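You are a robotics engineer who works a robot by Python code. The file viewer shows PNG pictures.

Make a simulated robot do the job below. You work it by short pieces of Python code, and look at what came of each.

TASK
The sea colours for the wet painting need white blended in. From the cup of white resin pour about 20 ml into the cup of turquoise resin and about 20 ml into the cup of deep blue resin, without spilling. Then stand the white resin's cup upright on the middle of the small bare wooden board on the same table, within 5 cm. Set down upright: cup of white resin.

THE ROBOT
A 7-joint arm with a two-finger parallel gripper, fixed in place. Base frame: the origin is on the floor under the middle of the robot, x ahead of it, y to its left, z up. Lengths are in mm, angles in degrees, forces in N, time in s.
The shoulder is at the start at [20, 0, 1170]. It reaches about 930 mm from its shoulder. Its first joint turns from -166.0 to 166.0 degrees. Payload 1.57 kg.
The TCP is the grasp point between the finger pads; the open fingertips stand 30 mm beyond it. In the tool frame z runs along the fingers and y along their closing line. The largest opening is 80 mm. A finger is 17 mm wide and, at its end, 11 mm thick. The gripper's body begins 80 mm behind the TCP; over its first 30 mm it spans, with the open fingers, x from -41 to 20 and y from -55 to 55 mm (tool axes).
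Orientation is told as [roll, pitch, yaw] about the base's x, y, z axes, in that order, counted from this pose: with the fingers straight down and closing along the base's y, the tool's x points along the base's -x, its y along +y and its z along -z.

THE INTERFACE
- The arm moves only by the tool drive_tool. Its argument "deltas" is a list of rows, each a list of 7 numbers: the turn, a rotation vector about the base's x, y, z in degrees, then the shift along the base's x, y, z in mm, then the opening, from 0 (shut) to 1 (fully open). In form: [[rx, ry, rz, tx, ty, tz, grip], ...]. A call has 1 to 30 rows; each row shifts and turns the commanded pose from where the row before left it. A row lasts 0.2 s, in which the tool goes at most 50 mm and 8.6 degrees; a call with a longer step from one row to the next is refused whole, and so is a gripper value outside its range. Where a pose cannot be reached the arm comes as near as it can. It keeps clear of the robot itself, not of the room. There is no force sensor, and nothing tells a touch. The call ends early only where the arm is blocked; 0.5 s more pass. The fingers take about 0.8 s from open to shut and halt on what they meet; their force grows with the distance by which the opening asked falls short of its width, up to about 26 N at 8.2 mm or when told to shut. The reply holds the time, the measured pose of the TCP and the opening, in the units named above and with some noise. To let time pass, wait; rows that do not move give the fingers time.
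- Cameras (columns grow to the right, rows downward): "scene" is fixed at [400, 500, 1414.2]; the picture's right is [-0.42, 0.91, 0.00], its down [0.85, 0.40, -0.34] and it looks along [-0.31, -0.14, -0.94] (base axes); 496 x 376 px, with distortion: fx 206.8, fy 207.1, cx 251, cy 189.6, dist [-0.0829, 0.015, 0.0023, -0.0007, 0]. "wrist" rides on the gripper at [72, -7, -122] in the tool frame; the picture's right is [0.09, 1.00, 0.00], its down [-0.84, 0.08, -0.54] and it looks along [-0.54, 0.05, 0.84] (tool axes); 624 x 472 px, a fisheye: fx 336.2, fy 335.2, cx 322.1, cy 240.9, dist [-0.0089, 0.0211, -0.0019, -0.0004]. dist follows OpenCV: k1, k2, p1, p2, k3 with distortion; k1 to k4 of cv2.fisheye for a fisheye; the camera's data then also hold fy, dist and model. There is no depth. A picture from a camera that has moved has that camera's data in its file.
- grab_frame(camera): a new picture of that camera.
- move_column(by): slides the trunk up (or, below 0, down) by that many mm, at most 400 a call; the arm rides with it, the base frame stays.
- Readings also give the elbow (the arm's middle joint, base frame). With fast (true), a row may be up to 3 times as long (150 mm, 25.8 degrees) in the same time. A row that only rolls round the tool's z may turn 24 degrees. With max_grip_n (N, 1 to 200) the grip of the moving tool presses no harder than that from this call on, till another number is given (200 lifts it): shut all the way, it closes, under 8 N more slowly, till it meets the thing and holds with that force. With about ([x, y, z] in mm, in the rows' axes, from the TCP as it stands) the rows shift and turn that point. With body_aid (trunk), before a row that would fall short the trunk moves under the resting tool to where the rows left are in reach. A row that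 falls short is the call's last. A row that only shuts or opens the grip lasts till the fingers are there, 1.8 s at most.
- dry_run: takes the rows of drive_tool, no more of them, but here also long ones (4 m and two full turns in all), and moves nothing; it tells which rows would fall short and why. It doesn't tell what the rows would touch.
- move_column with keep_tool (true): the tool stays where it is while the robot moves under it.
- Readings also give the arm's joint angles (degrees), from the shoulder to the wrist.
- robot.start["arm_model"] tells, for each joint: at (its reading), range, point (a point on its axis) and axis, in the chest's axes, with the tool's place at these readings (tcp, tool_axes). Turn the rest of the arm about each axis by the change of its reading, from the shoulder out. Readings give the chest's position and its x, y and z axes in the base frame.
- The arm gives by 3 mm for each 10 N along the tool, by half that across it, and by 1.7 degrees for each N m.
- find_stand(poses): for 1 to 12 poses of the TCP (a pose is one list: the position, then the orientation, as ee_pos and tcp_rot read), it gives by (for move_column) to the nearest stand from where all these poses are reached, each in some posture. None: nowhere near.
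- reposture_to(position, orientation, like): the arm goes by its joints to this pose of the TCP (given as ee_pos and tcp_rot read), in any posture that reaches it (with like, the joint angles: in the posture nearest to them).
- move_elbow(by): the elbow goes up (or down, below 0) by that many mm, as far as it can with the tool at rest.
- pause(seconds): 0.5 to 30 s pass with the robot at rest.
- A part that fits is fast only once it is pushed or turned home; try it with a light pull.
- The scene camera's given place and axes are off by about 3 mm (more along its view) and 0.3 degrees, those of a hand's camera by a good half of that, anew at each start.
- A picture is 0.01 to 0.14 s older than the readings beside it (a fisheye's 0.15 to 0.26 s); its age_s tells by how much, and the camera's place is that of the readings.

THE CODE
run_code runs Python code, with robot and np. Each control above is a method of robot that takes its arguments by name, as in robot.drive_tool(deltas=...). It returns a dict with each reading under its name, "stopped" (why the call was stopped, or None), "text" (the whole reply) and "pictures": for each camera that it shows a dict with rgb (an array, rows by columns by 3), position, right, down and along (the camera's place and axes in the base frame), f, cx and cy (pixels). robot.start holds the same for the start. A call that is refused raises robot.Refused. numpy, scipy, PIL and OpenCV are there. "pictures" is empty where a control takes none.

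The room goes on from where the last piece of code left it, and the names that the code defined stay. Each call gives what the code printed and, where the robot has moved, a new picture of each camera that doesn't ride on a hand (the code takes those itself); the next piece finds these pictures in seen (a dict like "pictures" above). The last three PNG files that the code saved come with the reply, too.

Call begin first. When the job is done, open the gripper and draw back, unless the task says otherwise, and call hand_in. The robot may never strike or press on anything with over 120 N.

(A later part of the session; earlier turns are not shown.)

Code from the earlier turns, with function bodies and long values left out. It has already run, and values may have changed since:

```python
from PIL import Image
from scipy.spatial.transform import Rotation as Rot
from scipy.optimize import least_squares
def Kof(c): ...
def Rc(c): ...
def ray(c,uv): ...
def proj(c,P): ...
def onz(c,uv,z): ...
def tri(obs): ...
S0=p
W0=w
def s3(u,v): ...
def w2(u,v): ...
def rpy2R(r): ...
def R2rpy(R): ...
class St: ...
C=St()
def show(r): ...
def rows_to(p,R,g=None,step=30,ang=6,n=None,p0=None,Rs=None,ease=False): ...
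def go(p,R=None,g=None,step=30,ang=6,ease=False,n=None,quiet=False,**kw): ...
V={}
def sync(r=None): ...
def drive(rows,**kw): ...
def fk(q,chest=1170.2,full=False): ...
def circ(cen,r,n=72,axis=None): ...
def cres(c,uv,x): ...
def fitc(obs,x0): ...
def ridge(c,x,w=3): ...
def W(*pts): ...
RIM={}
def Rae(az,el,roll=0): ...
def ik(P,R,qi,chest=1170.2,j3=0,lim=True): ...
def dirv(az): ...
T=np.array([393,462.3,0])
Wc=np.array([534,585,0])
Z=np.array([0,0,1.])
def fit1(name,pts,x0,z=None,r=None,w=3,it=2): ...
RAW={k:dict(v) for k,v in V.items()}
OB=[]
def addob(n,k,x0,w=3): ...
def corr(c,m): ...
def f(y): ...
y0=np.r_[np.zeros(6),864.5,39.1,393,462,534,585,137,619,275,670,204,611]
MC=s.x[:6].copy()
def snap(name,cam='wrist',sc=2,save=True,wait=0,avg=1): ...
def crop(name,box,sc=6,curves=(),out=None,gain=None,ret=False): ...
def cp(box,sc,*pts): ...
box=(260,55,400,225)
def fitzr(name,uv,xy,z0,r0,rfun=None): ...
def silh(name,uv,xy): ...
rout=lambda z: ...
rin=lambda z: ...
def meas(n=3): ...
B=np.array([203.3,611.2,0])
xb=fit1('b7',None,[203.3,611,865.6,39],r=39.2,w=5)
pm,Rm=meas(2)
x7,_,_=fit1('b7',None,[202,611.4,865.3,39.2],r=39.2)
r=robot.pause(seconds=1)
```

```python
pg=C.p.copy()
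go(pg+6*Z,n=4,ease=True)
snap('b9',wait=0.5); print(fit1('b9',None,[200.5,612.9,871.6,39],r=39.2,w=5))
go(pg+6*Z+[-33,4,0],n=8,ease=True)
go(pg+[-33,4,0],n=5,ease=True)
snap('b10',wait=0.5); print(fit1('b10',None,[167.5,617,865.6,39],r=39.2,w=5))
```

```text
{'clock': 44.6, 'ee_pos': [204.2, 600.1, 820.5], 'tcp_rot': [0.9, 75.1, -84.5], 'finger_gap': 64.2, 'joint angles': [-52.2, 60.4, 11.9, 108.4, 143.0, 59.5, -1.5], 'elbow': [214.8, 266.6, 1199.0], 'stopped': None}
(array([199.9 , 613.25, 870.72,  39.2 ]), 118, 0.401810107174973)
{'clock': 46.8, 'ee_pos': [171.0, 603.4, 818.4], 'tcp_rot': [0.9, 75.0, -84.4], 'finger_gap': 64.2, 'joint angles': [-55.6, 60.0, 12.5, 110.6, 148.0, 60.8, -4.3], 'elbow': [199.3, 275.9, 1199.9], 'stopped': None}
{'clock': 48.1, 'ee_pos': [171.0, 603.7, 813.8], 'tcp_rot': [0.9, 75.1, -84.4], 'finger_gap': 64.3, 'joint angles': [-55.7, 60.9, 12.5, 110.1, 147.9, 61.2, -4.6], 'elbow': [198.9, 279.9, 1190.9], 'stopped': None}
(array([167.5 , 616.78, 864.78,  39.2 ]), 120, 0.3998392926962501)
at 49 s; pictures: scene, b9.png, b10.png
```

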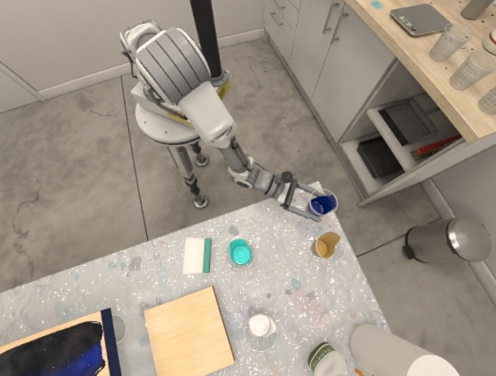

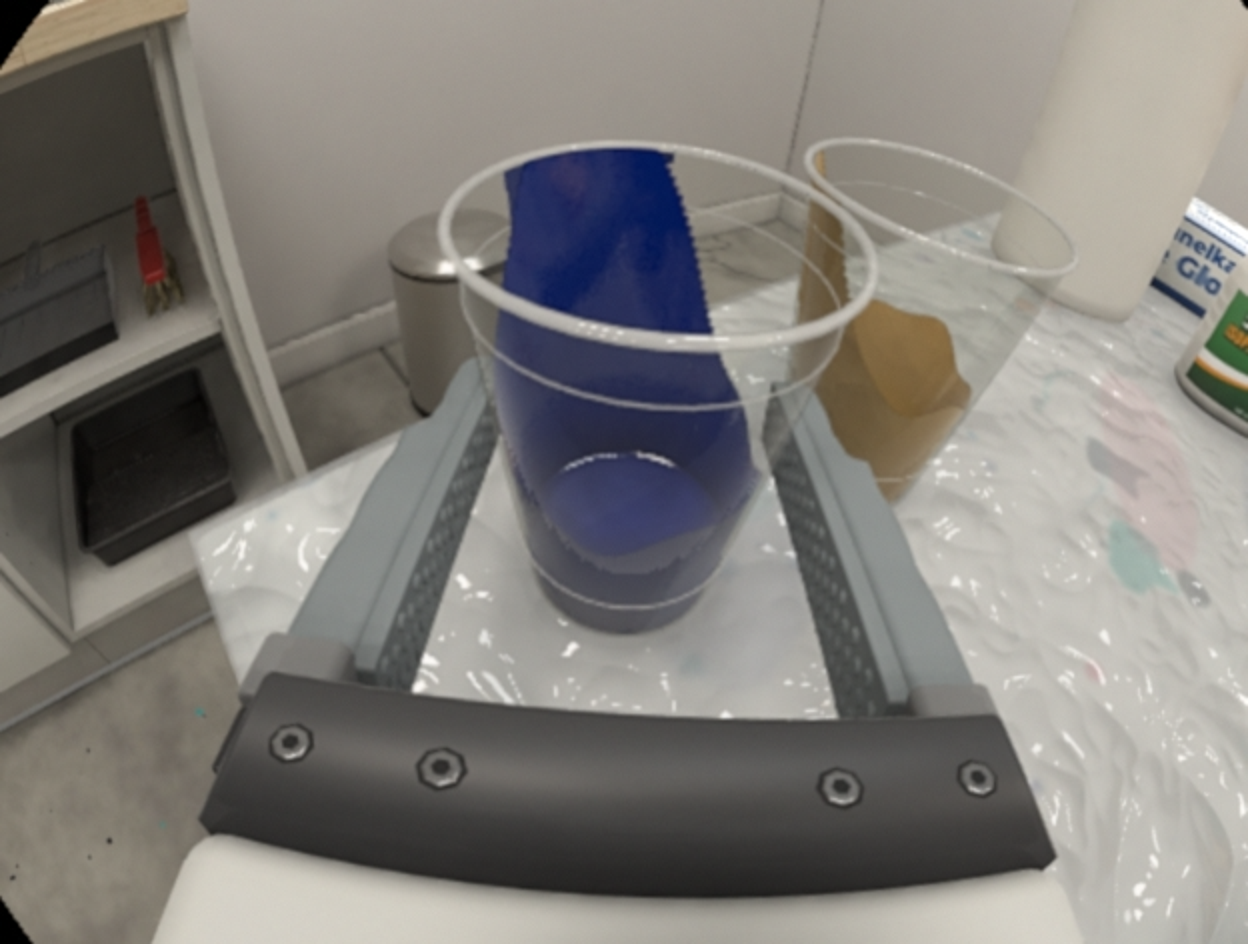

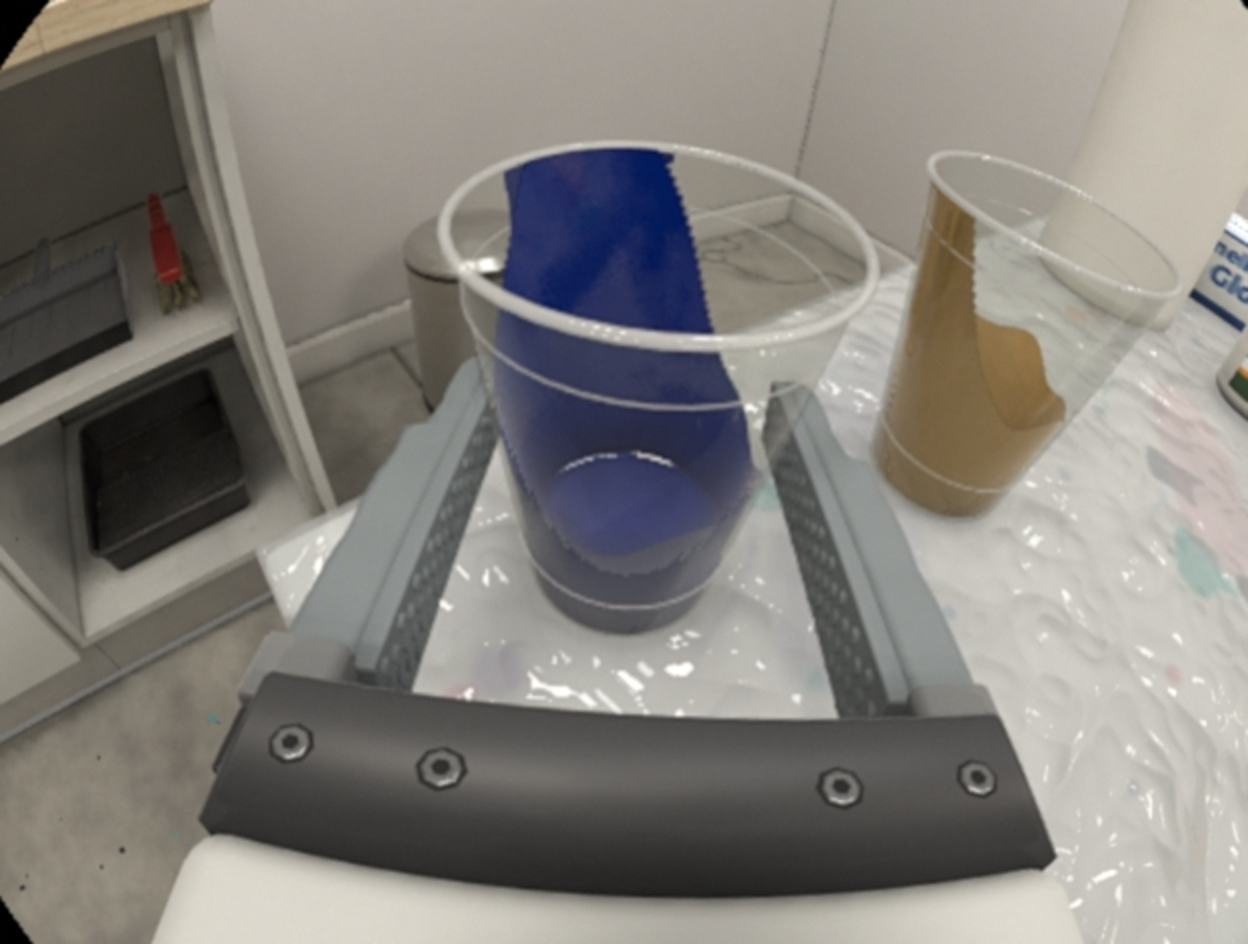

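```python
r=drive([[0,0,0,0,0,0,0.86],[0,0,0,0,0,0,0.93],[0,0,0,0,0,0,1.0],[0,0,0,0,0,0,1.0]]); show(r)
snap('b11',wait=0.5,avg=3,save=False); print(fit1('b11',None,[167.5,617,865.6,39],r=39.2,w=5))
go(C.p-85*dirv(95),step=12,ease=True)
snap('b12',wait=0.5,avg=3); print(fit1('b12',None,[167.5,617,865.6,39],r=39.2,w=5))
```

```text
{'clock': 49.7, 'ee_pos': [171.0, 603.6, 813.5], 'tcp_rot': [1.0, 75.1, -84.4], 'finger_gap': 79.9, 'joint angles': [-55.7, 61.0, 12.5, 110.1, 147.9, 61.2, -4.6], 'elbow': [203.8, 274.4, 1195.7], 'stopped': None}
(array([167.48, 616.01, 865.2 ,  39.2 ]), 120, 0.19602739457499202)
{'clock': 52.9, 'ee_pos': [177.8, 517.8, 813.5], 'tcp_rot': [1.0, 75.1, -84.4], 'finger_gap': 79.9, 'joint angles': [-49.9, 58.5, 10.2, 123.6, 143.3, 71.1, -8.5], 'elbow': [226.3, 254.6, 1207.4], 'stopped': None}
(array([168.36, 616.52, 865.15,  39.2 ]), 120, 0.20186250536510367)
at 53 s; pictures: scene, b12.png
```

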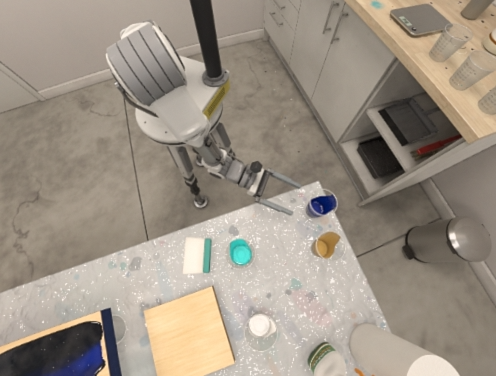

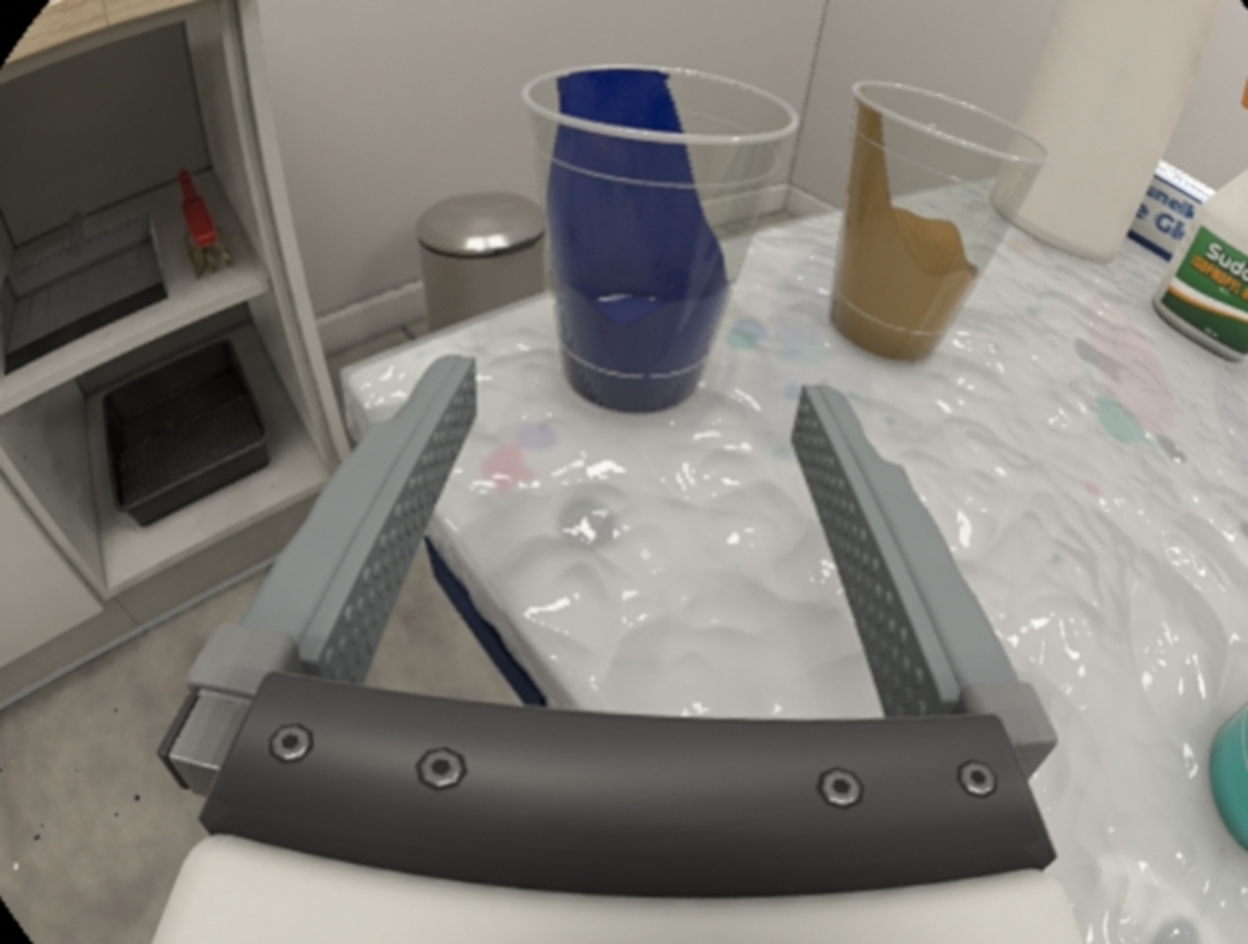

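```python
B=np.array([170,616.3,0])
go(C.p+100*Z,step=25)
REFB=(B-25*dirv(100)+915*Z,Rae(100,30))
go(*REFB); snap('refB0',wait=0.7,avg=4)
go(C.p+30*Z)
REFT=(T-25*dirv(90)+915*Z,Rae(90,30))
go(REFT[0]+30*Z,REFT[1]); go(*REFT); snap('refT0',wait=0.7,avg=4)
print(fit1('refB0',None,[169,616,865.6,39],r=39.2,w=5),fit1('refT0',None,[392,462,865.6,39],r=39.2,w=5))
```

```text
{'clock': 54.7, 'ee_pos': [177.8, 518.2, 914.1], 'tcp_rot': [0.8, 75.0, -84.5], 'finger_gap': 79.9, 'joint angles': [-48.8, 41.2, 12.2, 130.2, 143.1, 62.9, -1.1], 'elbow': [187.5, 203.3, 1298.7], 'stopped': None}
{'clock': 55.8, 'ee_pos': [174.7, 590.9, 914.6], 'tcp_rot': [-0.1, 60.0, -80.2], 'finger_gap': 79.9, 'joint angles': [-51.8, 39.8, 16.0, 113.1, 130.1, 32.3, 16.3], 'elbow': [169.2, 207.6, 1303.8], 'stopped': None}
{'clock': 57.2, 'ee_pos': [174.6, 593.0, 944.4], 'tcp_rot': [0.0, 60.1, -80.2], 'finger_gap': 79.9, 'joint angles': [-50.1, 36.0, 18.2, 113.2, 126.3, 29.4, 21.2], 'elbow': [165.9, 186.5, 1322.2], 'stopped': None}
{'clock': 59.5, 'ee_pos': [393.4, 437.3, 944.4], 'tcp_rot': [0.0, 60.2, -90.0], 'finger_gap': 79.9, 'joint angles': [-26.0, 35.4, 8.6, 112.8, 98.7, 43.6, 36.0], 'elbow': [228.8, 109.4, 1324.8], 'stopped': None}
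{'clock': 60.3, 'ee_pos': [393.3, 437.7, 913.9], 'tcp_rot': [0.1, 60.2, -90.0], 'finger_gap': 79.9, 'joint angles': [-25.8, 39.4, 8.8, 112.7, 102.0, 44.0, 30.6], 'elbow': [247.1, 115.8, 1307.1], 'stopped': None}
(array([167.7 , 614.06, 864.63,  39.2 ]), 114, 0.20438532952844007) (array([390.02, 462.38, 865.64,  39.2 ]), 90, 0.1983557679498985)
at 61 s; pictures: scene, refB0.png, refT0.png
```

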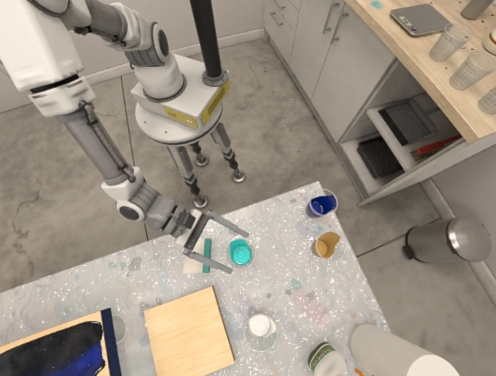

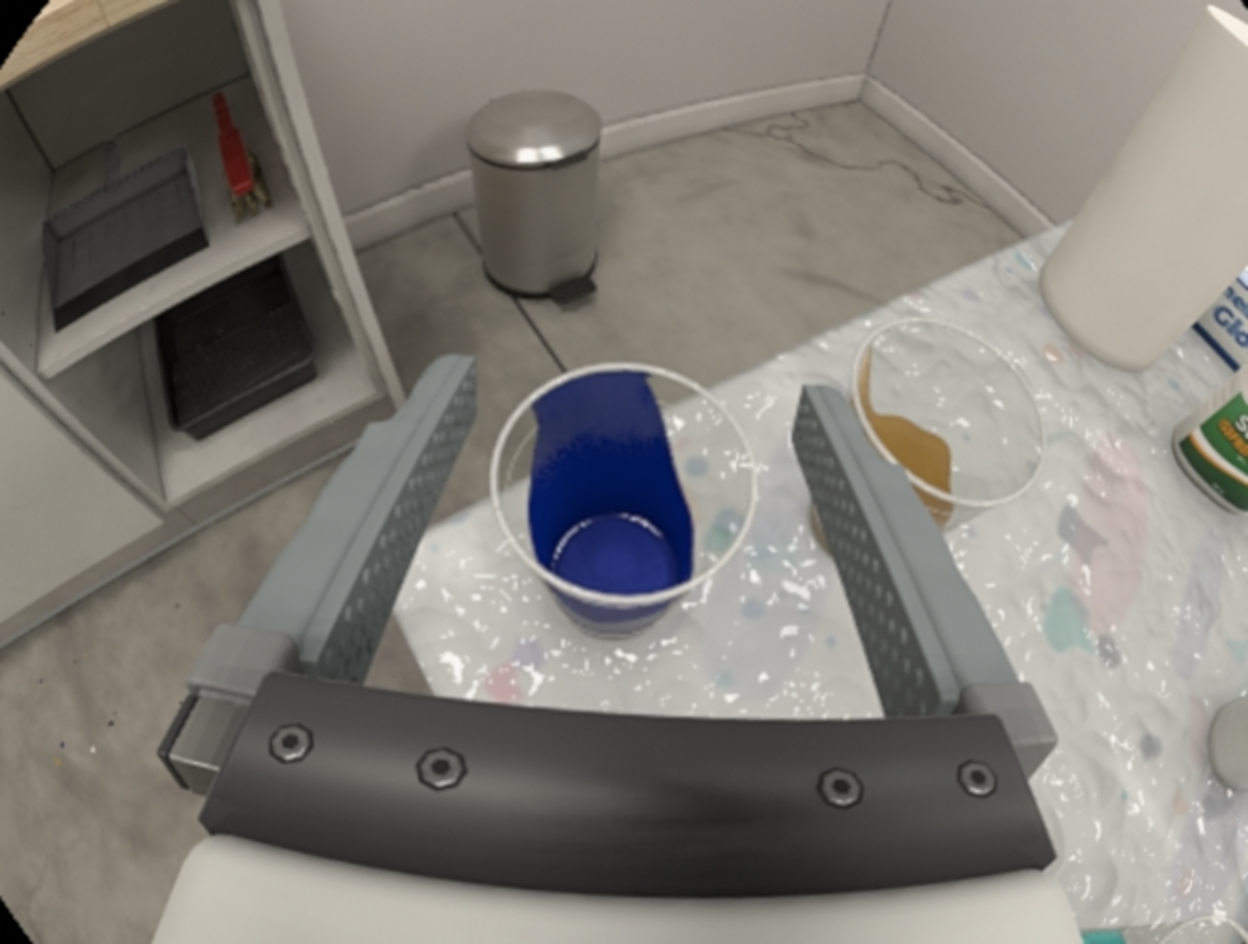

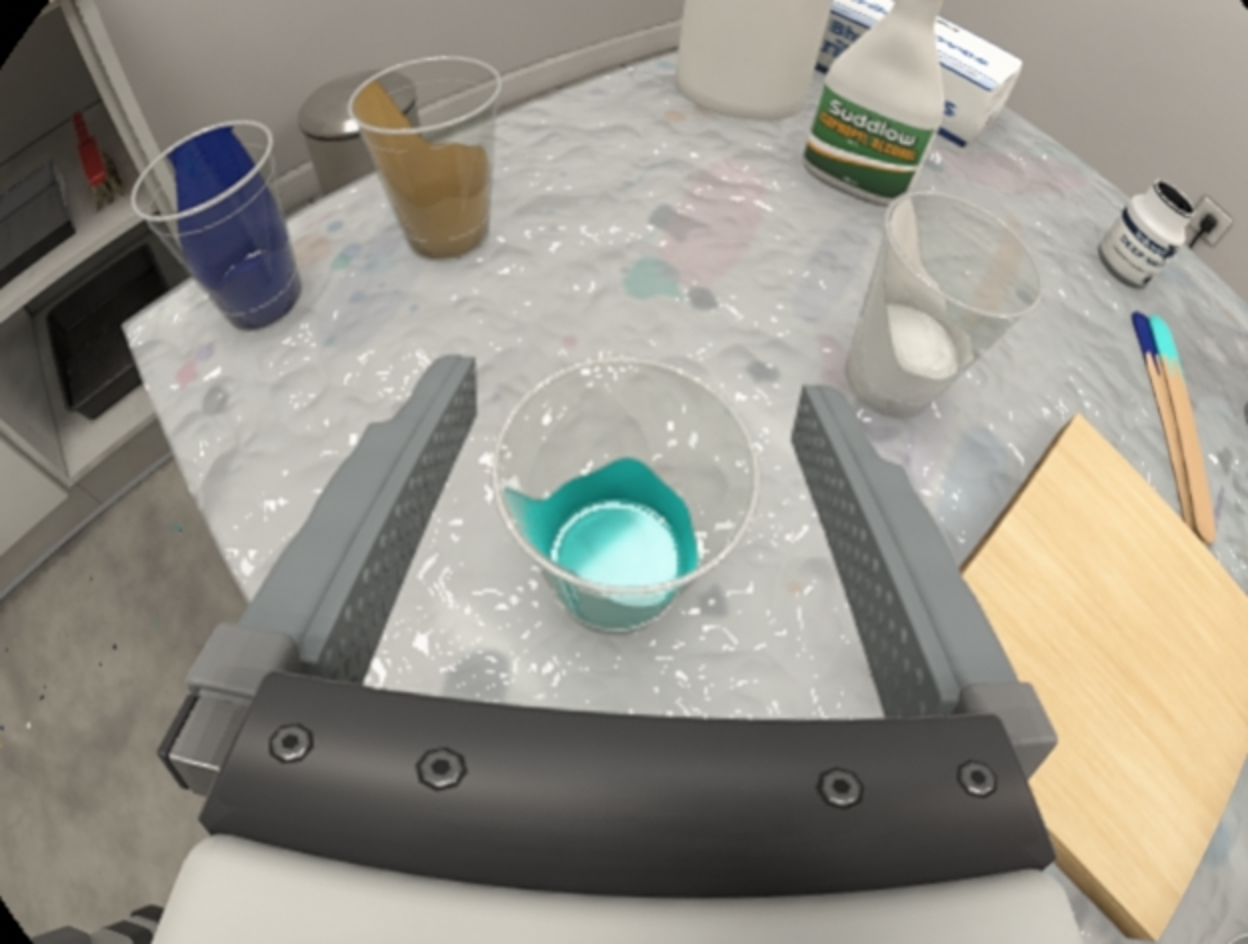

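```python
go(C.p+30*Z)
go(np.array([641,422,0])-60*dirv(70)+945*Z,Rae(70,35)); snap('board1',wait=0.7,avg=3)
REFW=(Wc-25*dirv(85)+915*Z,Rae(85,30))
go(REFW[0]+30*Z,REFW[1]); go(*REFW); snap('refW0',wait=0.7,avg=4)
print(fit1('refW0',None,[533,586,865.6,39],r=39.2,w=5))
```

```text
{'clock': 61.6, 'ee_pos': [392.8, 436.8, 944.1], 'tcp_rot': [0.0, 60.2, -90.1], 'finger_gap': 79.9, 'joint angles': [-25.7, 35.3, 9.0, 112.8, 98.5, 43.3, 36.2], 'elbow': [229.4, 107.4, 1325.4], 'stopped': None}
{'clock': 63.7, 'ee_pos': [620.0, 365.2, 944.1], 'tcp_rot': [-0.1, 55.0, -109.9], 'finger_gap': 79.9, 'joint angles': [-20.6, 47.8, -1.7, 82.3, 81.9, 40.7, 66.9], 'elbow': [294.6, 97.9, 1266.9], 'stopped': None}
{'clock': 66.9, 'ee_pos': [533.7, 560.1, 944.0], 'tcp_rot': [0.4, 59.8, -95.2], 'finger_gap': 79.9, 'joint angles': [-35.1, 55.7, 2.8, 69.4, 80.9, 38.8, 70.2], 'elbow': [278.4, 185.5, 1225.7], 'stopped': None}
{'clock': 68.3, 'ee_pos': [531.0, 559.9, 913.3], 'tcp_rot': [0.4, 59.9, -94.7], 'finger_gap': 79.9, 'joint angles': [-34.1, 58.5, 4.5, 69.4, 82.9, 37.9, 65.7], 'elbow': [288.0, 185.3, 1210.5], 'stopped': None}
(array([533.49, 586.06, 866.61,  39.2 ]), 104, 0.2015645051028322)
at 69 s; pictures: scene, board1.png, refW0.png
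```

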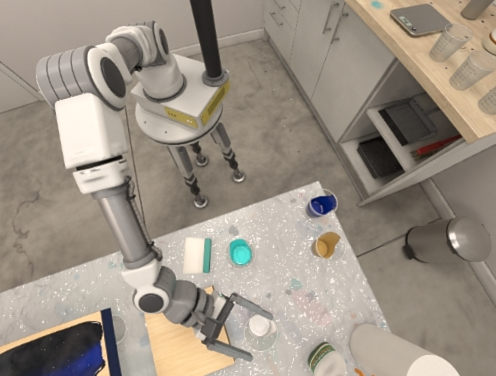

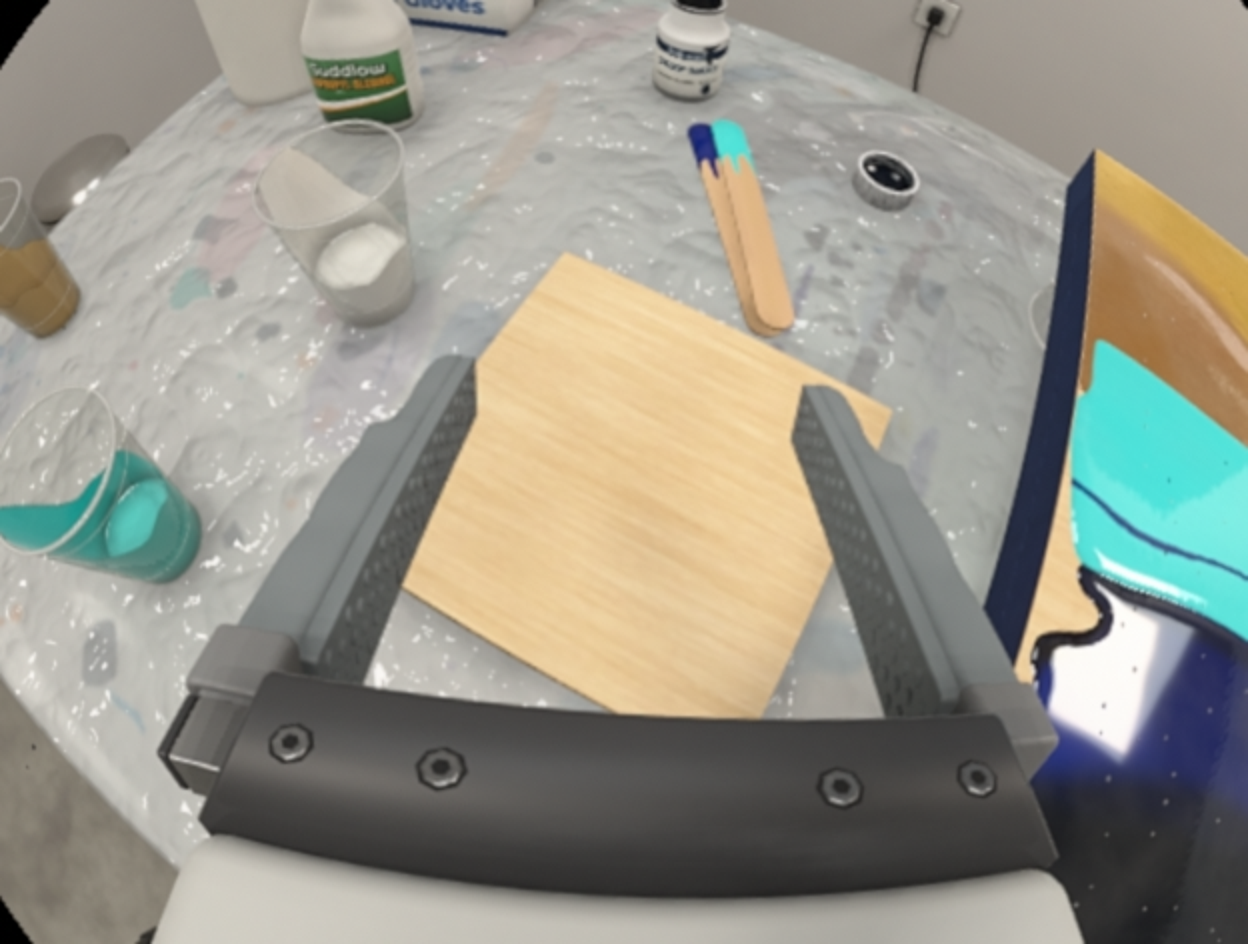

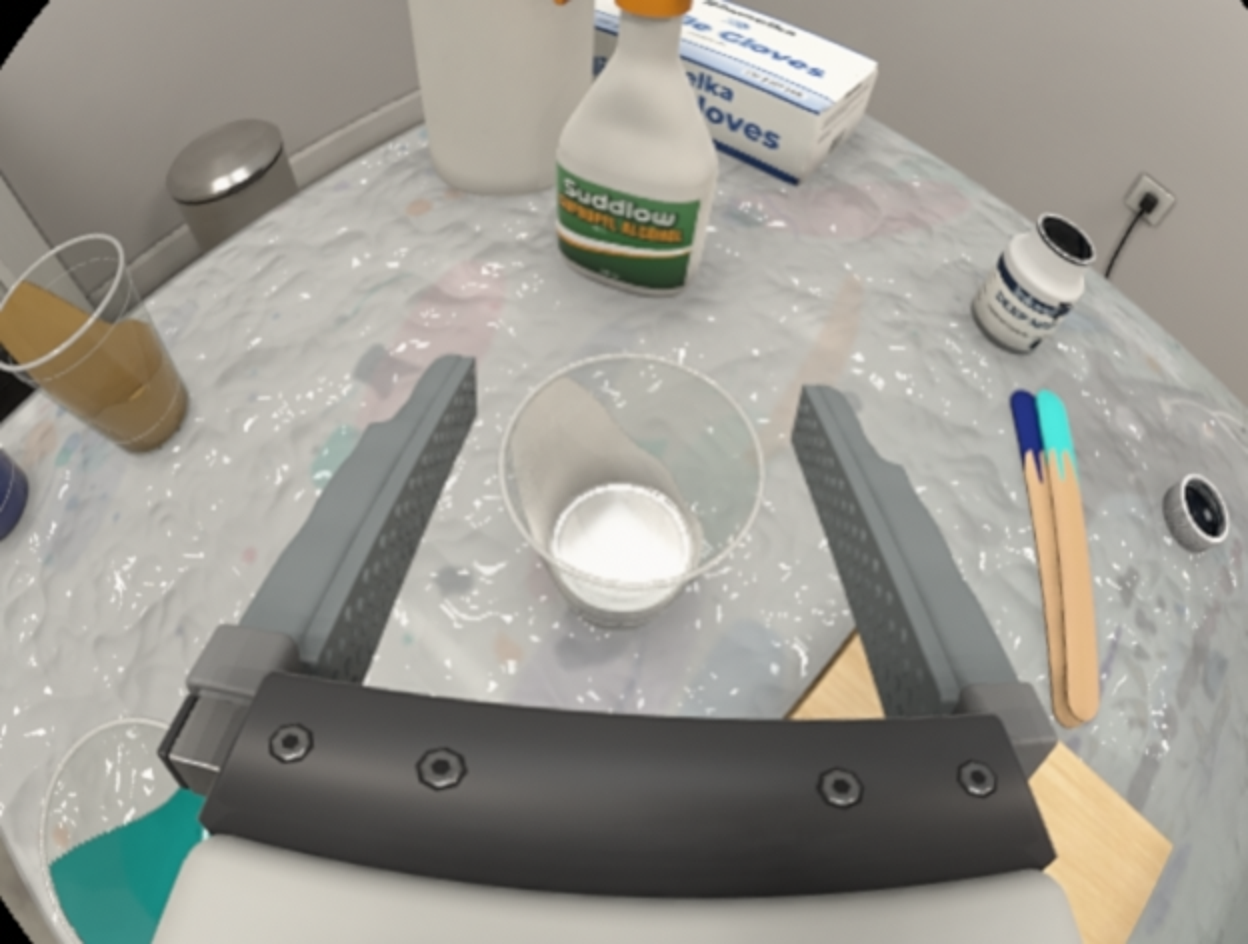

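```python
addob('b5','blue2',[203.7,610.8,864.8,39.2]); addob('b6','blue2',[202.5,611.8,865.7,39.2]); addob('b7','blue2',[201.9,611.4,865.3,39.2])
addob('b11','blue3',[167.5,616,865.2,39.2]); addob('b12','blue3',[168.4,616.5,865.2,39.2]); addob('refB0','blue3',[167.7,614,864.6,39.2]); addob('refT0','blue3',[168,616,865,39.2],w=4)
addob('refT0','turq',[390,462.4,865.6,39.2]); addob('refT0','gold',[274,671,865.6,39.2],w=4); addob('refW0','white',[533.5,586,866.6,39.2]); addob('b12','gold',[274,671,865.6,39.2],w=4);addob('refB0','gold',[274,670,865.6,39.2],w=4)
keys=['turq','white','blue','gold','blue2','blue3']
# finger symmetry in picture b7
cb=RAW['b7']
Rct=np.array([[0.091,0.9958,0.0],[-0.8371,0.0775,-0.5416],[-0.5395,0.0479,0.8407]]).T
camT=dict(cb); Rt=np.mean([0],0)
Rm7=rpy2R([0.9,75.1,-84.5]); camT['position']=np.array([72,-7,-122.]); camT['right'],camT['down'],camT['along']=(rpy2R([-0.1,0,0]).T@Rc(W0)).T
def fing(m):
    c=corr(camT,m); o=[]
    for uv,y in [(w2(475,358),-40),(w2(804,386),40)]:
        d=ray(c,uv); t=(30-c['position'][2])/d[2]; o.append(c['position']+t*d)
    return np.array(o)
print(fing(np.zeros(6)),fing(MC))
def f(y):
    m=y[:6]; out=[m[:3]/2*0.3,m[3:]/0.2*0.3,[fing(m)[:,1].mean()/0.3]]
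    for n,k,uv in OB:
        i=keys.index(k); out.append(cres(corr(RAW[n],m),uv,np.r_[y[8+2*i:10+2*i],y[6],y[7]])/np.sqrt(len(uv))*1.5)
    return np.concatenate(out)
s=least_squares(f,np.r_[y0,169,616]); print(s.x,s.cost); print(fing(s.x[:6]))
```

```text
b5 blue2 [203.8  610.43 865.26  39.1 ] 115 0.2
b6 blue2 [202.53 611.39 865.8   39.1 ] 120 0.19
b7 blue2 [201.93 611.1  865.41  39.1 ] 113 0.2
b11 blue3 [167.47 615.73 865.33  39.1 ] 117 0.2
b12 blue3 [168.38 616.01 865.29  39.1 ] 120 0.2
refB0 blue3 [167.75 613.81 865.15  39.1 ] 108 0.2
refT0 blue3 [165.34 617.01 862.04  39.1 ] 119 0.2
refT0 turq [390.03 462.19 866.05  39.1 ] 80 0.19
refT0 gold [273.23 671.15 864.4   39.1 ] 113 0.21
refW0 white [533.49 586.15 866.74  39.1 ] 88 0.01
b12 gold [275.48 672.86 865.76  39.1 ] 91 0.2
refB0 gold [273.49 669.71 867.25  39.1 ] 71 0.31
[[  7.2  -43.28  30.  ]
 [  6.97  39.29  30.  ]] [[  7.98 -44.12  30.  ]
 [  7.78  39.19  30.  ]]
[  1.93  -0.03   0.38   0.06  -0.04   0.07 864.26  39.06 392.36 463.73 535.57 587.19 137.54 620.74 275.67 672.03 204.96 611.81 170.08 615.5 ] 17.165706904389033
[[  7.58 -41.34  30.  ]
 [  7.23  41.01  30.  ]]
at 69 s; pictures: none, as the robot has not moved
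```

```python
MC=s.x[:6].copy(); ZR=864.4; RRIM=39.1
for k in RAW:
    if RAW[k]['model']=='fisheye': V[k]=corr(RAW[k],MC)
camTool=corr(camT,MC)
T=np.array([392.4,463.7,0]);Wc=np.array([535.6,587.2,0]);B=np.array([170.1,615.5,0]);G=np.array([275.7,672,0])
c3,e=tri([(V['w1'],w2(721,603)),(V['board1'],w2(567,253)),(V['refT0'],w2(1078,414)),(V['w0'],w2(805,667))]);print(c3,e)
c4,e=tri([(V['w1'],w2(556,700)),(V['board1'],w2(892,411)),(V['refW0'],w2(1172,847))]);print(c4,e)
c2,e=tri([(V['w0'],w2(529,652)),(V['w3'],w2(213,547)),(S0,s3(432,931))]);print(c2,e)
c1,e=tri([(V['w4'],w2(543,527)),(V['w1'],w2(560,451)),(V['w3'],w2(376,360)),(S0,s3(638,860))]);print(c1,e)
print('center',(c1+c2+c3+c4)/4)
print('painting corner',tri([(V['w3'],w2(112,600)),(V['w2'],w2(163,636)),(S0,s3(332,926))]), onz(V['board1'],w2(1096,150),850))
xb,_,_=fit1('b4',None,[205,612,864.4,39.1],r=39.1); print(xb,'base',fitzr('b4',cp(box,7,(207,1010),(250,1060),(330,1095),(430,1108),(520,1095),(580,1065),(612,1020)),xb,764,25))
ims=[]
for n,c_ in (('refW0',Wc),('refT0',T),('refB0',B)):
    x,_,_=fit1(n,None,[c_[0],c_[1],ZR,RRIM],r=RRIM); RIM[n]=x; print(n,x)
    ims.append(crop(n,(265,232,360,322),6,ret=True))
Image.fromarray(np.hstack(ims)).save('lv.png')
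```

```text
[649.73 566.6  778.53] [0.9, 1.9, 2.4, 1.7]
[792.45 424.44 782.41] [0.3, 0.6, 0.9]
[645.38 282.61 780.17] [0.9, 3.5, 1.4]
[503.76 427.54 784.48] [0.6, 1.3, 3.7, 1.2]
center [647.83 425.3  781.4 ]
painting corner (array([659.64, 221.08, 836.95]), [1.3, 0.1, 0.7]) [1027.1   555.81  850.  ]
[206.17 611.87 864.82  39.1 ] base (array([764.03,  25.68]), np.float64(0.16532263285925533))
refW0 [535.73 586.99 864.88  39.1 ]
refT0 [392.21 463.15 864.32  39.1 ]
refB0 [169.72 615.17 863.36  39.1 ]
at 69 s; pictures: lv.png
```

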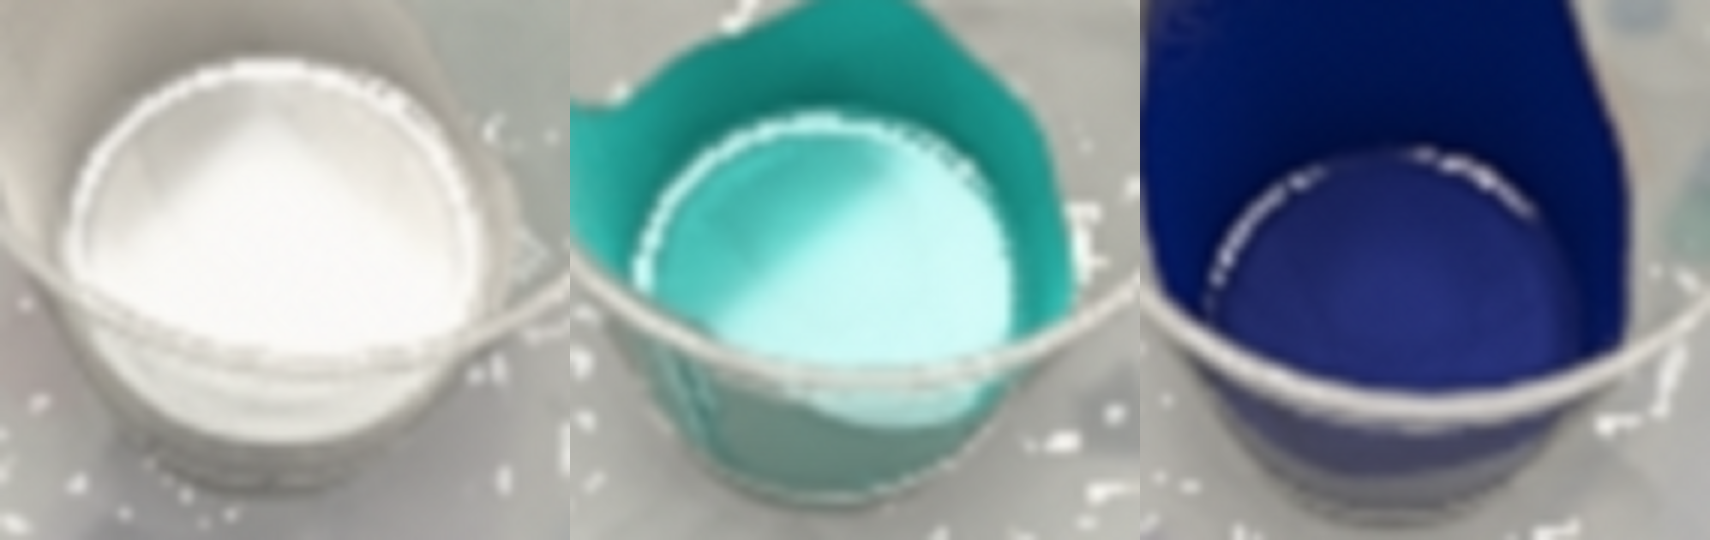

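```python
HC=100.8   # base to rim-tube centre
def rin_h(h): return 25.2+0.125*h     # inner wall radius at height h over the base
def men(name,x,z0,w=3,chan=None,rfix=None,show_=True):
    c=V[name]; y=np.array([z0,rin_h(z0-(x[2]-HC))-1.0])
    for it in range(3):
        uv=ridge(c,np.r_[x[:2],y],w if it==0 else 2)
        # keep only what is seen through the opening
        P=onz(c,uv,x[2]); uv=uv[np.hypot(*(P[:,:2]-x[:2]).T)<x[3]-4]
        if rfix is None: y=least_squares(lambda y:cres(c,uv,np.r_[x[:2],y]),y,loss='soft_l1',f_scale=0.3).x
        else:
            z=least_squares(lambda z:cres(c,uv,np.r_[x[:2],z[0],rin_h(z[0]-(x[2]-HC))-rfix]),[y[0]],loss='soft_l1',f_scale=0.3).x[0]; y=np.array([z,rin_h(z-(x[2]-HC))-rfix])
    return dict(h=round(y[0]-(x[2]-HC),2),r=round(y[1],2),gap=round(rin_h(y[0]-(x[2]-HC))-y[1],2),n=len(uv),e=round(float(np.median(np.abs(cres(c,uv,np.r_[x[:2],y])))),2))
for n,z0 in (('refW0',792),('refT0',783),('refB0',778)):
    print(n,men(n,RIM[n],z0),men(n,RIM[n],z0,rfix=1.2))
go(Wc-110*dirv(88)+900*Z,Rae(88,18),step=20)
go(Wc-90*dirv(88)+822*Z,Rae(88,15),step=20)
snap('g1',wait=0.5,avg=2); print(fit1('g1',None,[535.6,587,ZR,39],r=RRIM,w=5))
```

```text
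refW0 {'h': np.float64(29.93), 'r': np.float64(25.58), 'gap': np.float64(3.36), 'n': 60, 'e': 0.01} {'h': np.float64(25.89), 'r': np.float64(27.24), 'gap': np.float64(1.2), 'n': 57, 'e': 0.4}
refT0 {'h': np.float64(17.92), 'r': np.float64(25.14), 'gap': np.float64(2.3), 'n': 38, 'e': 0.22} {'h': np.float64(15.79), 'r': np.float64(25.97), 'gap': np.float64(1.2), 'n': 37, 'e': 0.36}
refB0 {'h': np.float64(15.73), 'r': np.float64(24.54), 'gap': np.float64(2.63), 'n': 39, 'e': 0.19} {'h': np.float64(12.62), 'r': np.float64(25.58), 'gap': np.float64(1.2), 'n': 38, 'e': 0.39}
{'clock': 70.5, 'ee_pos': [531.2, 477.4, 898.9], 'tcp_rot': [-0.3, 72.2, -92.5], 'finger_gap': 79.9, 'joint angles': [-20.2, 59.2, 11.3, 81.9, 94.9, 51.0, 39.9], 'elbow': [323.8, 117.1, 1207.8], 'stopped': None}
{'clock': 71.9, 'ee_pos': [531.4, 495.9, 822.1], 'tcp_rot': [-0.2, 74.8, -92.2], 'finger_gap': 79.9, 'joint angles': [-20.8, 71.4, 13.5, 73.9, 97.6, 51.8, 33.3], 'elbow': [347.1, 134.6, 1132.1], 'stopped': None}
(array([535.08, 587.82, 862.26,  39.1 ]), 79, 0.20675449695142373)
at 72 s; pictures: scene, g1.png
```

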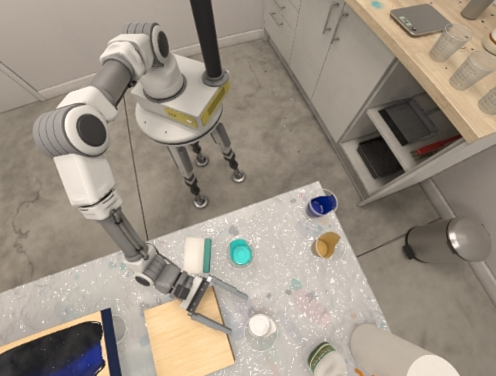

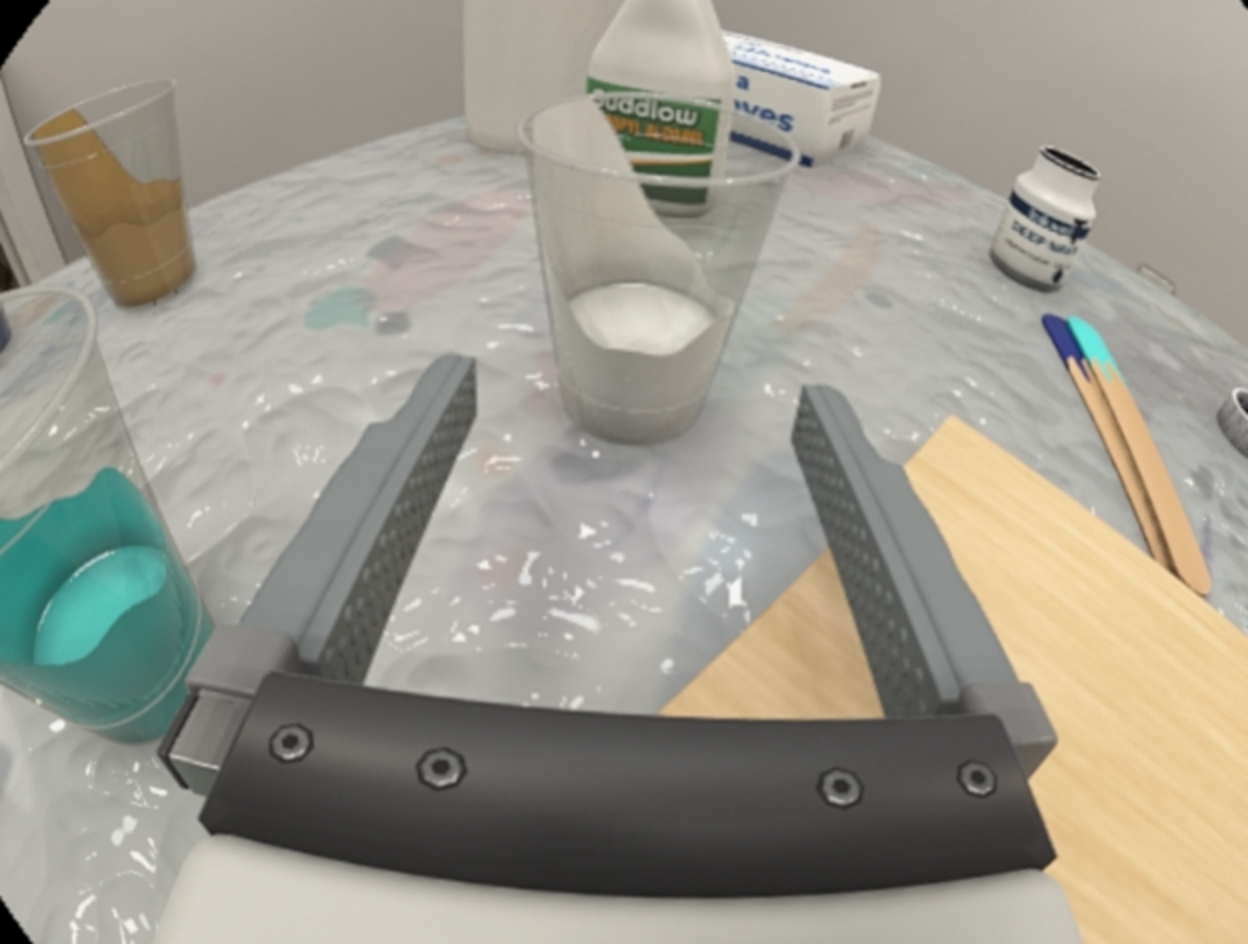

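```python
go(Wc-5*dirv(88)+808.5*Z+[0.3,0,0],Rae(88,17),step=10,ease=True)
snap('g2',wait=0.5,avg=3); xw=fit1('g2',None,[535.6,587,ZR,39],r=RRIM,w=6); print(xw)
pm,Rm=meas(2); print(pm,'cup in tool', Rm.T@(np.r_[xw[0][:2],807]-pm))
```

```text
{'clock': 75.1, 'ee_pos': [535.4, 581.0, 807.9], 'tcp_rot': [0.5, 73.2, -91.8], 'finger_gap': 79.9, 'joint angles': [-30.0, 79.5, 12.4, 55.9, 95.5, 45.5, 43.9], 'elbow': [329.2, 185.3, 1081.1], 'stopped': None}
(array([535.85, 586.51, 865.81,  39.1 ]), 104, 0.20113017992306997)
[535.3  580.85 807.9 ] cup in tool [0.78 0.33 5.7 ]
at 77 s; pictures: scene, g2.png
```

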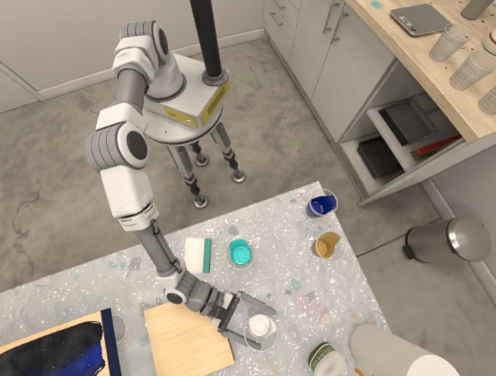

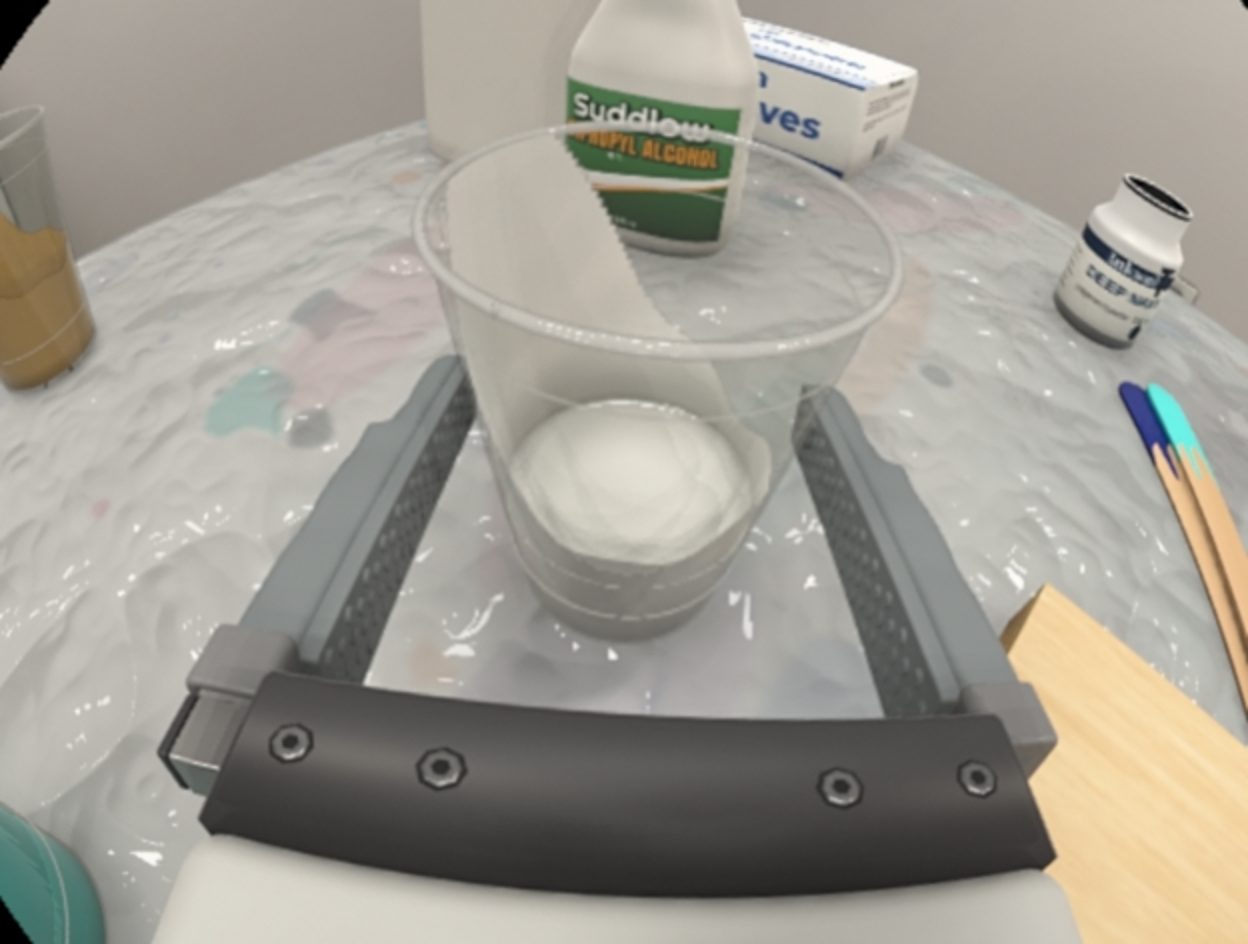

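```python
r=drive([[0,0,0,0,0,0,0]],max_grip_n=7.5); show(r)
r=robot.pause(seconds=1); show(r); PG=np.array(r['ee_pos'])
snap('g3',avg=3,save=False); print(fit1('g3',None,xw[0],r=RRIM,w=5))
go(C.p+30*Z,n=8,ease=True)
snap('g4',wait=1.0,avg=4); print(fit1('g4',None,xw[0]+[0,0,30,0],r=RRIM,w=5))
```

```text
{'clock': 78.3, 'ee_pos': [535.3, 580.9, 808.1], 'tcp_rot': [0.4, 73.2, -91.9], 'finger_gap': 62.8, 'joint angles': [-30.0, 79.4, 12.4, 56.0, 95.6, 45.5, 43.9], 'elbow': [329.2, 185.3, 1081.1], 'stopped': None}
{'clock': 79.3, 'ee_pos': [535.3, 580.9, 808.1], 'tcp_rot': [0.5, 73.1, -91.9], 'finger_gap': 62.6, 'joint angles': [-30.0, 79.4, 12.4, 56.0, 95.6, 45.5, 43.8], 'elbow': [329.2, 185.3, 1081.1], 'stopped': None}
(array([536.49, 588.07, 864.8 ,  39.1 ]), 109, 0.4340295034605478)
{'clock': 81.3, 'ee_pos': [535.2, 580.9, 837.2], 'tcp_rot': [0.3, 73.2, -92.0], 'finger_gap': 62.6, 'joint angles': [-29.6, 75.4, 12.7, 59.1, 95.0, 44.9, 45.1], 'elbow': [324.2, 183.1, 1110.3], 'stopped': None}
(array([536.12, 588.85, 892.71,  39.1 ]), 82, 0.41106221096799805)
at 82 s; pictures: scene, g4.png
```

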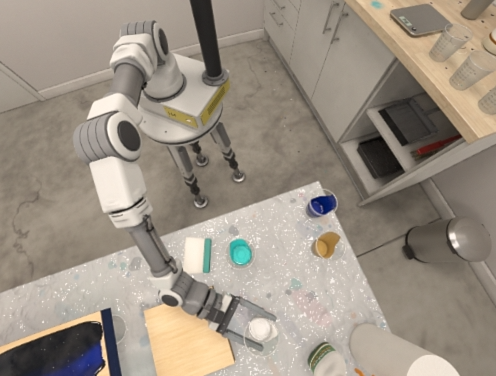

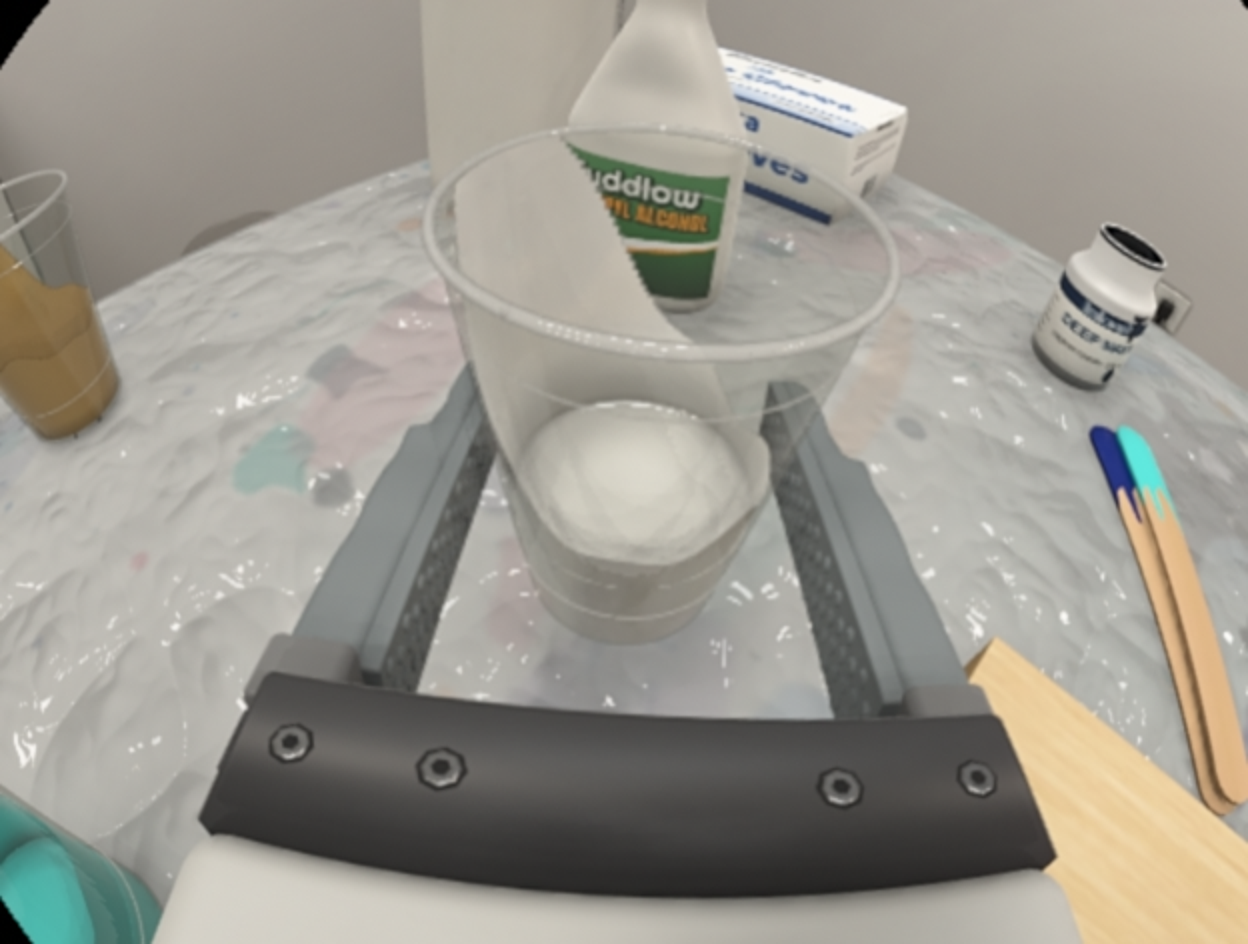

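```python
EL=16.85
# 'hand frame' H: origin TCP, x = approach (horizontal), y = left, z = up when the cup is upright
RH=Rae(0,EL)   # tool axes in H
camH=dict(camTool); camH['position']=RH@camTool['position']; camH['right'],camH['down'],camH['along']=(RH@Rc(camTool)).T
def inH(name):
    c=dict(camH); c['rgb']=V[name]['rgb']; V[name+'H']=c; return name+'H'
for n in ('g2','g3','g4'):
    print(n,fit1(inH(n),None,[6,0,57,39.1],r=RRIM,w=6))
xH=fit1('g4H',None,[7,0,56,39.1],r=RRIM,w=6)[0]
x2=fit1('g2H',None,[6,0,57,39.1],r=RRIM,w=6)[0]
a=crop('g2H',(240,180,400,330),5,[(circ([x2[0],x2[1],x2[2]-HC],25.8),(255,0,0)),(circ([x2[0],x2[1],x2[2]-HC+28],rin_h(28)),(0,0,255))],gain=(90,230),ret=True)
b=crop('g4H',(240,180,400,330),5,[(circ([x2[0],x2[1],x2[2]-HC],25.8),(255,0,0))],gain=(90,230),ret=True)
Image.fromarray(np.hstack([a,b])).save('lv.png')
H0=1.5
hh=np.linspace(H0,HC+1,600)
def Vup(h): 
    r0,r1=rin_h(H0),rin_h(h); return np.pi*(h-H0)*(r0*r0+r0*r1+r1*r1)/3/1000
def Vplane(th,d):
    # volume under a level d mm above the lip, cup tilted by th
    t=np.radians(th); r=rin_h(hh); hl=hh[-1]
    lvl=hl*np.cos(t)-rin_h(hl)*np.sin(t)+d
    u=np.clip((hh*np.cos(t)-lvl)/np.sin(t)/r,-1,1)
    return np.trapezoid(r*r*(np.arccos(u)-u*np.sqrt(1-u*u)),hh)/1000
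print([(h,round(Vup(h),1)) for h in (10,12,14,16,18,20,22,24,26,28,30)])
print([(t,round(Vplane(t,0),1),round(Vplane(t,2),1)) for t in range(56,84,2)])
```

```text
g2 (array([ 5.46,  0.6 , 56.07, 39.1 ]), 103, 0.3802188620177899)
g3 (array([ 7.19, -0.05, 54.8 , 39.1 ]), 105, 0.411716903300801)
g4 (array([ 7.37, -0.05, 54.62, 39.1 ]), 82, 0.5508421963664812)
[(10, 17.9), (12, 22.4), (14, 26.9), (16, 31.5), (18, 36.2), (20, 41.0), (22, 45.8), (24, 50.8), (26, 55.8), (28, 61.0), (30, 66.2)]
[(56, np.float64(123.3), np.float64(134.7)), (58, np.float64(111.6), np.float64(123.3)), (60, np.float64(99.5), np.float64(111.2)), (62, np.float64(87.4), np.float64(99.0)), (64, np.float64(75.5), np.float64(86.8)), (66, np.float64(64.2), np.float64(75.1)), (68, np.float64(53.3), np.float64(63.8)), (70, np.float64(43.1), np.float64(53.0)), (72, np.float64(33.6), np.float64(42.9)), (74, np.float64(24.9), np.float64(33.4)), (76, np.float64(17.0), np.float64(24.8)), (78, np.float64(10.2), np.float64(17.1)), (80, np.float64(4.7), np.float64(10.3)), (82, np.float64(0.8), np.float64(4.9))]
at 82 s; pictures: lv.png
```

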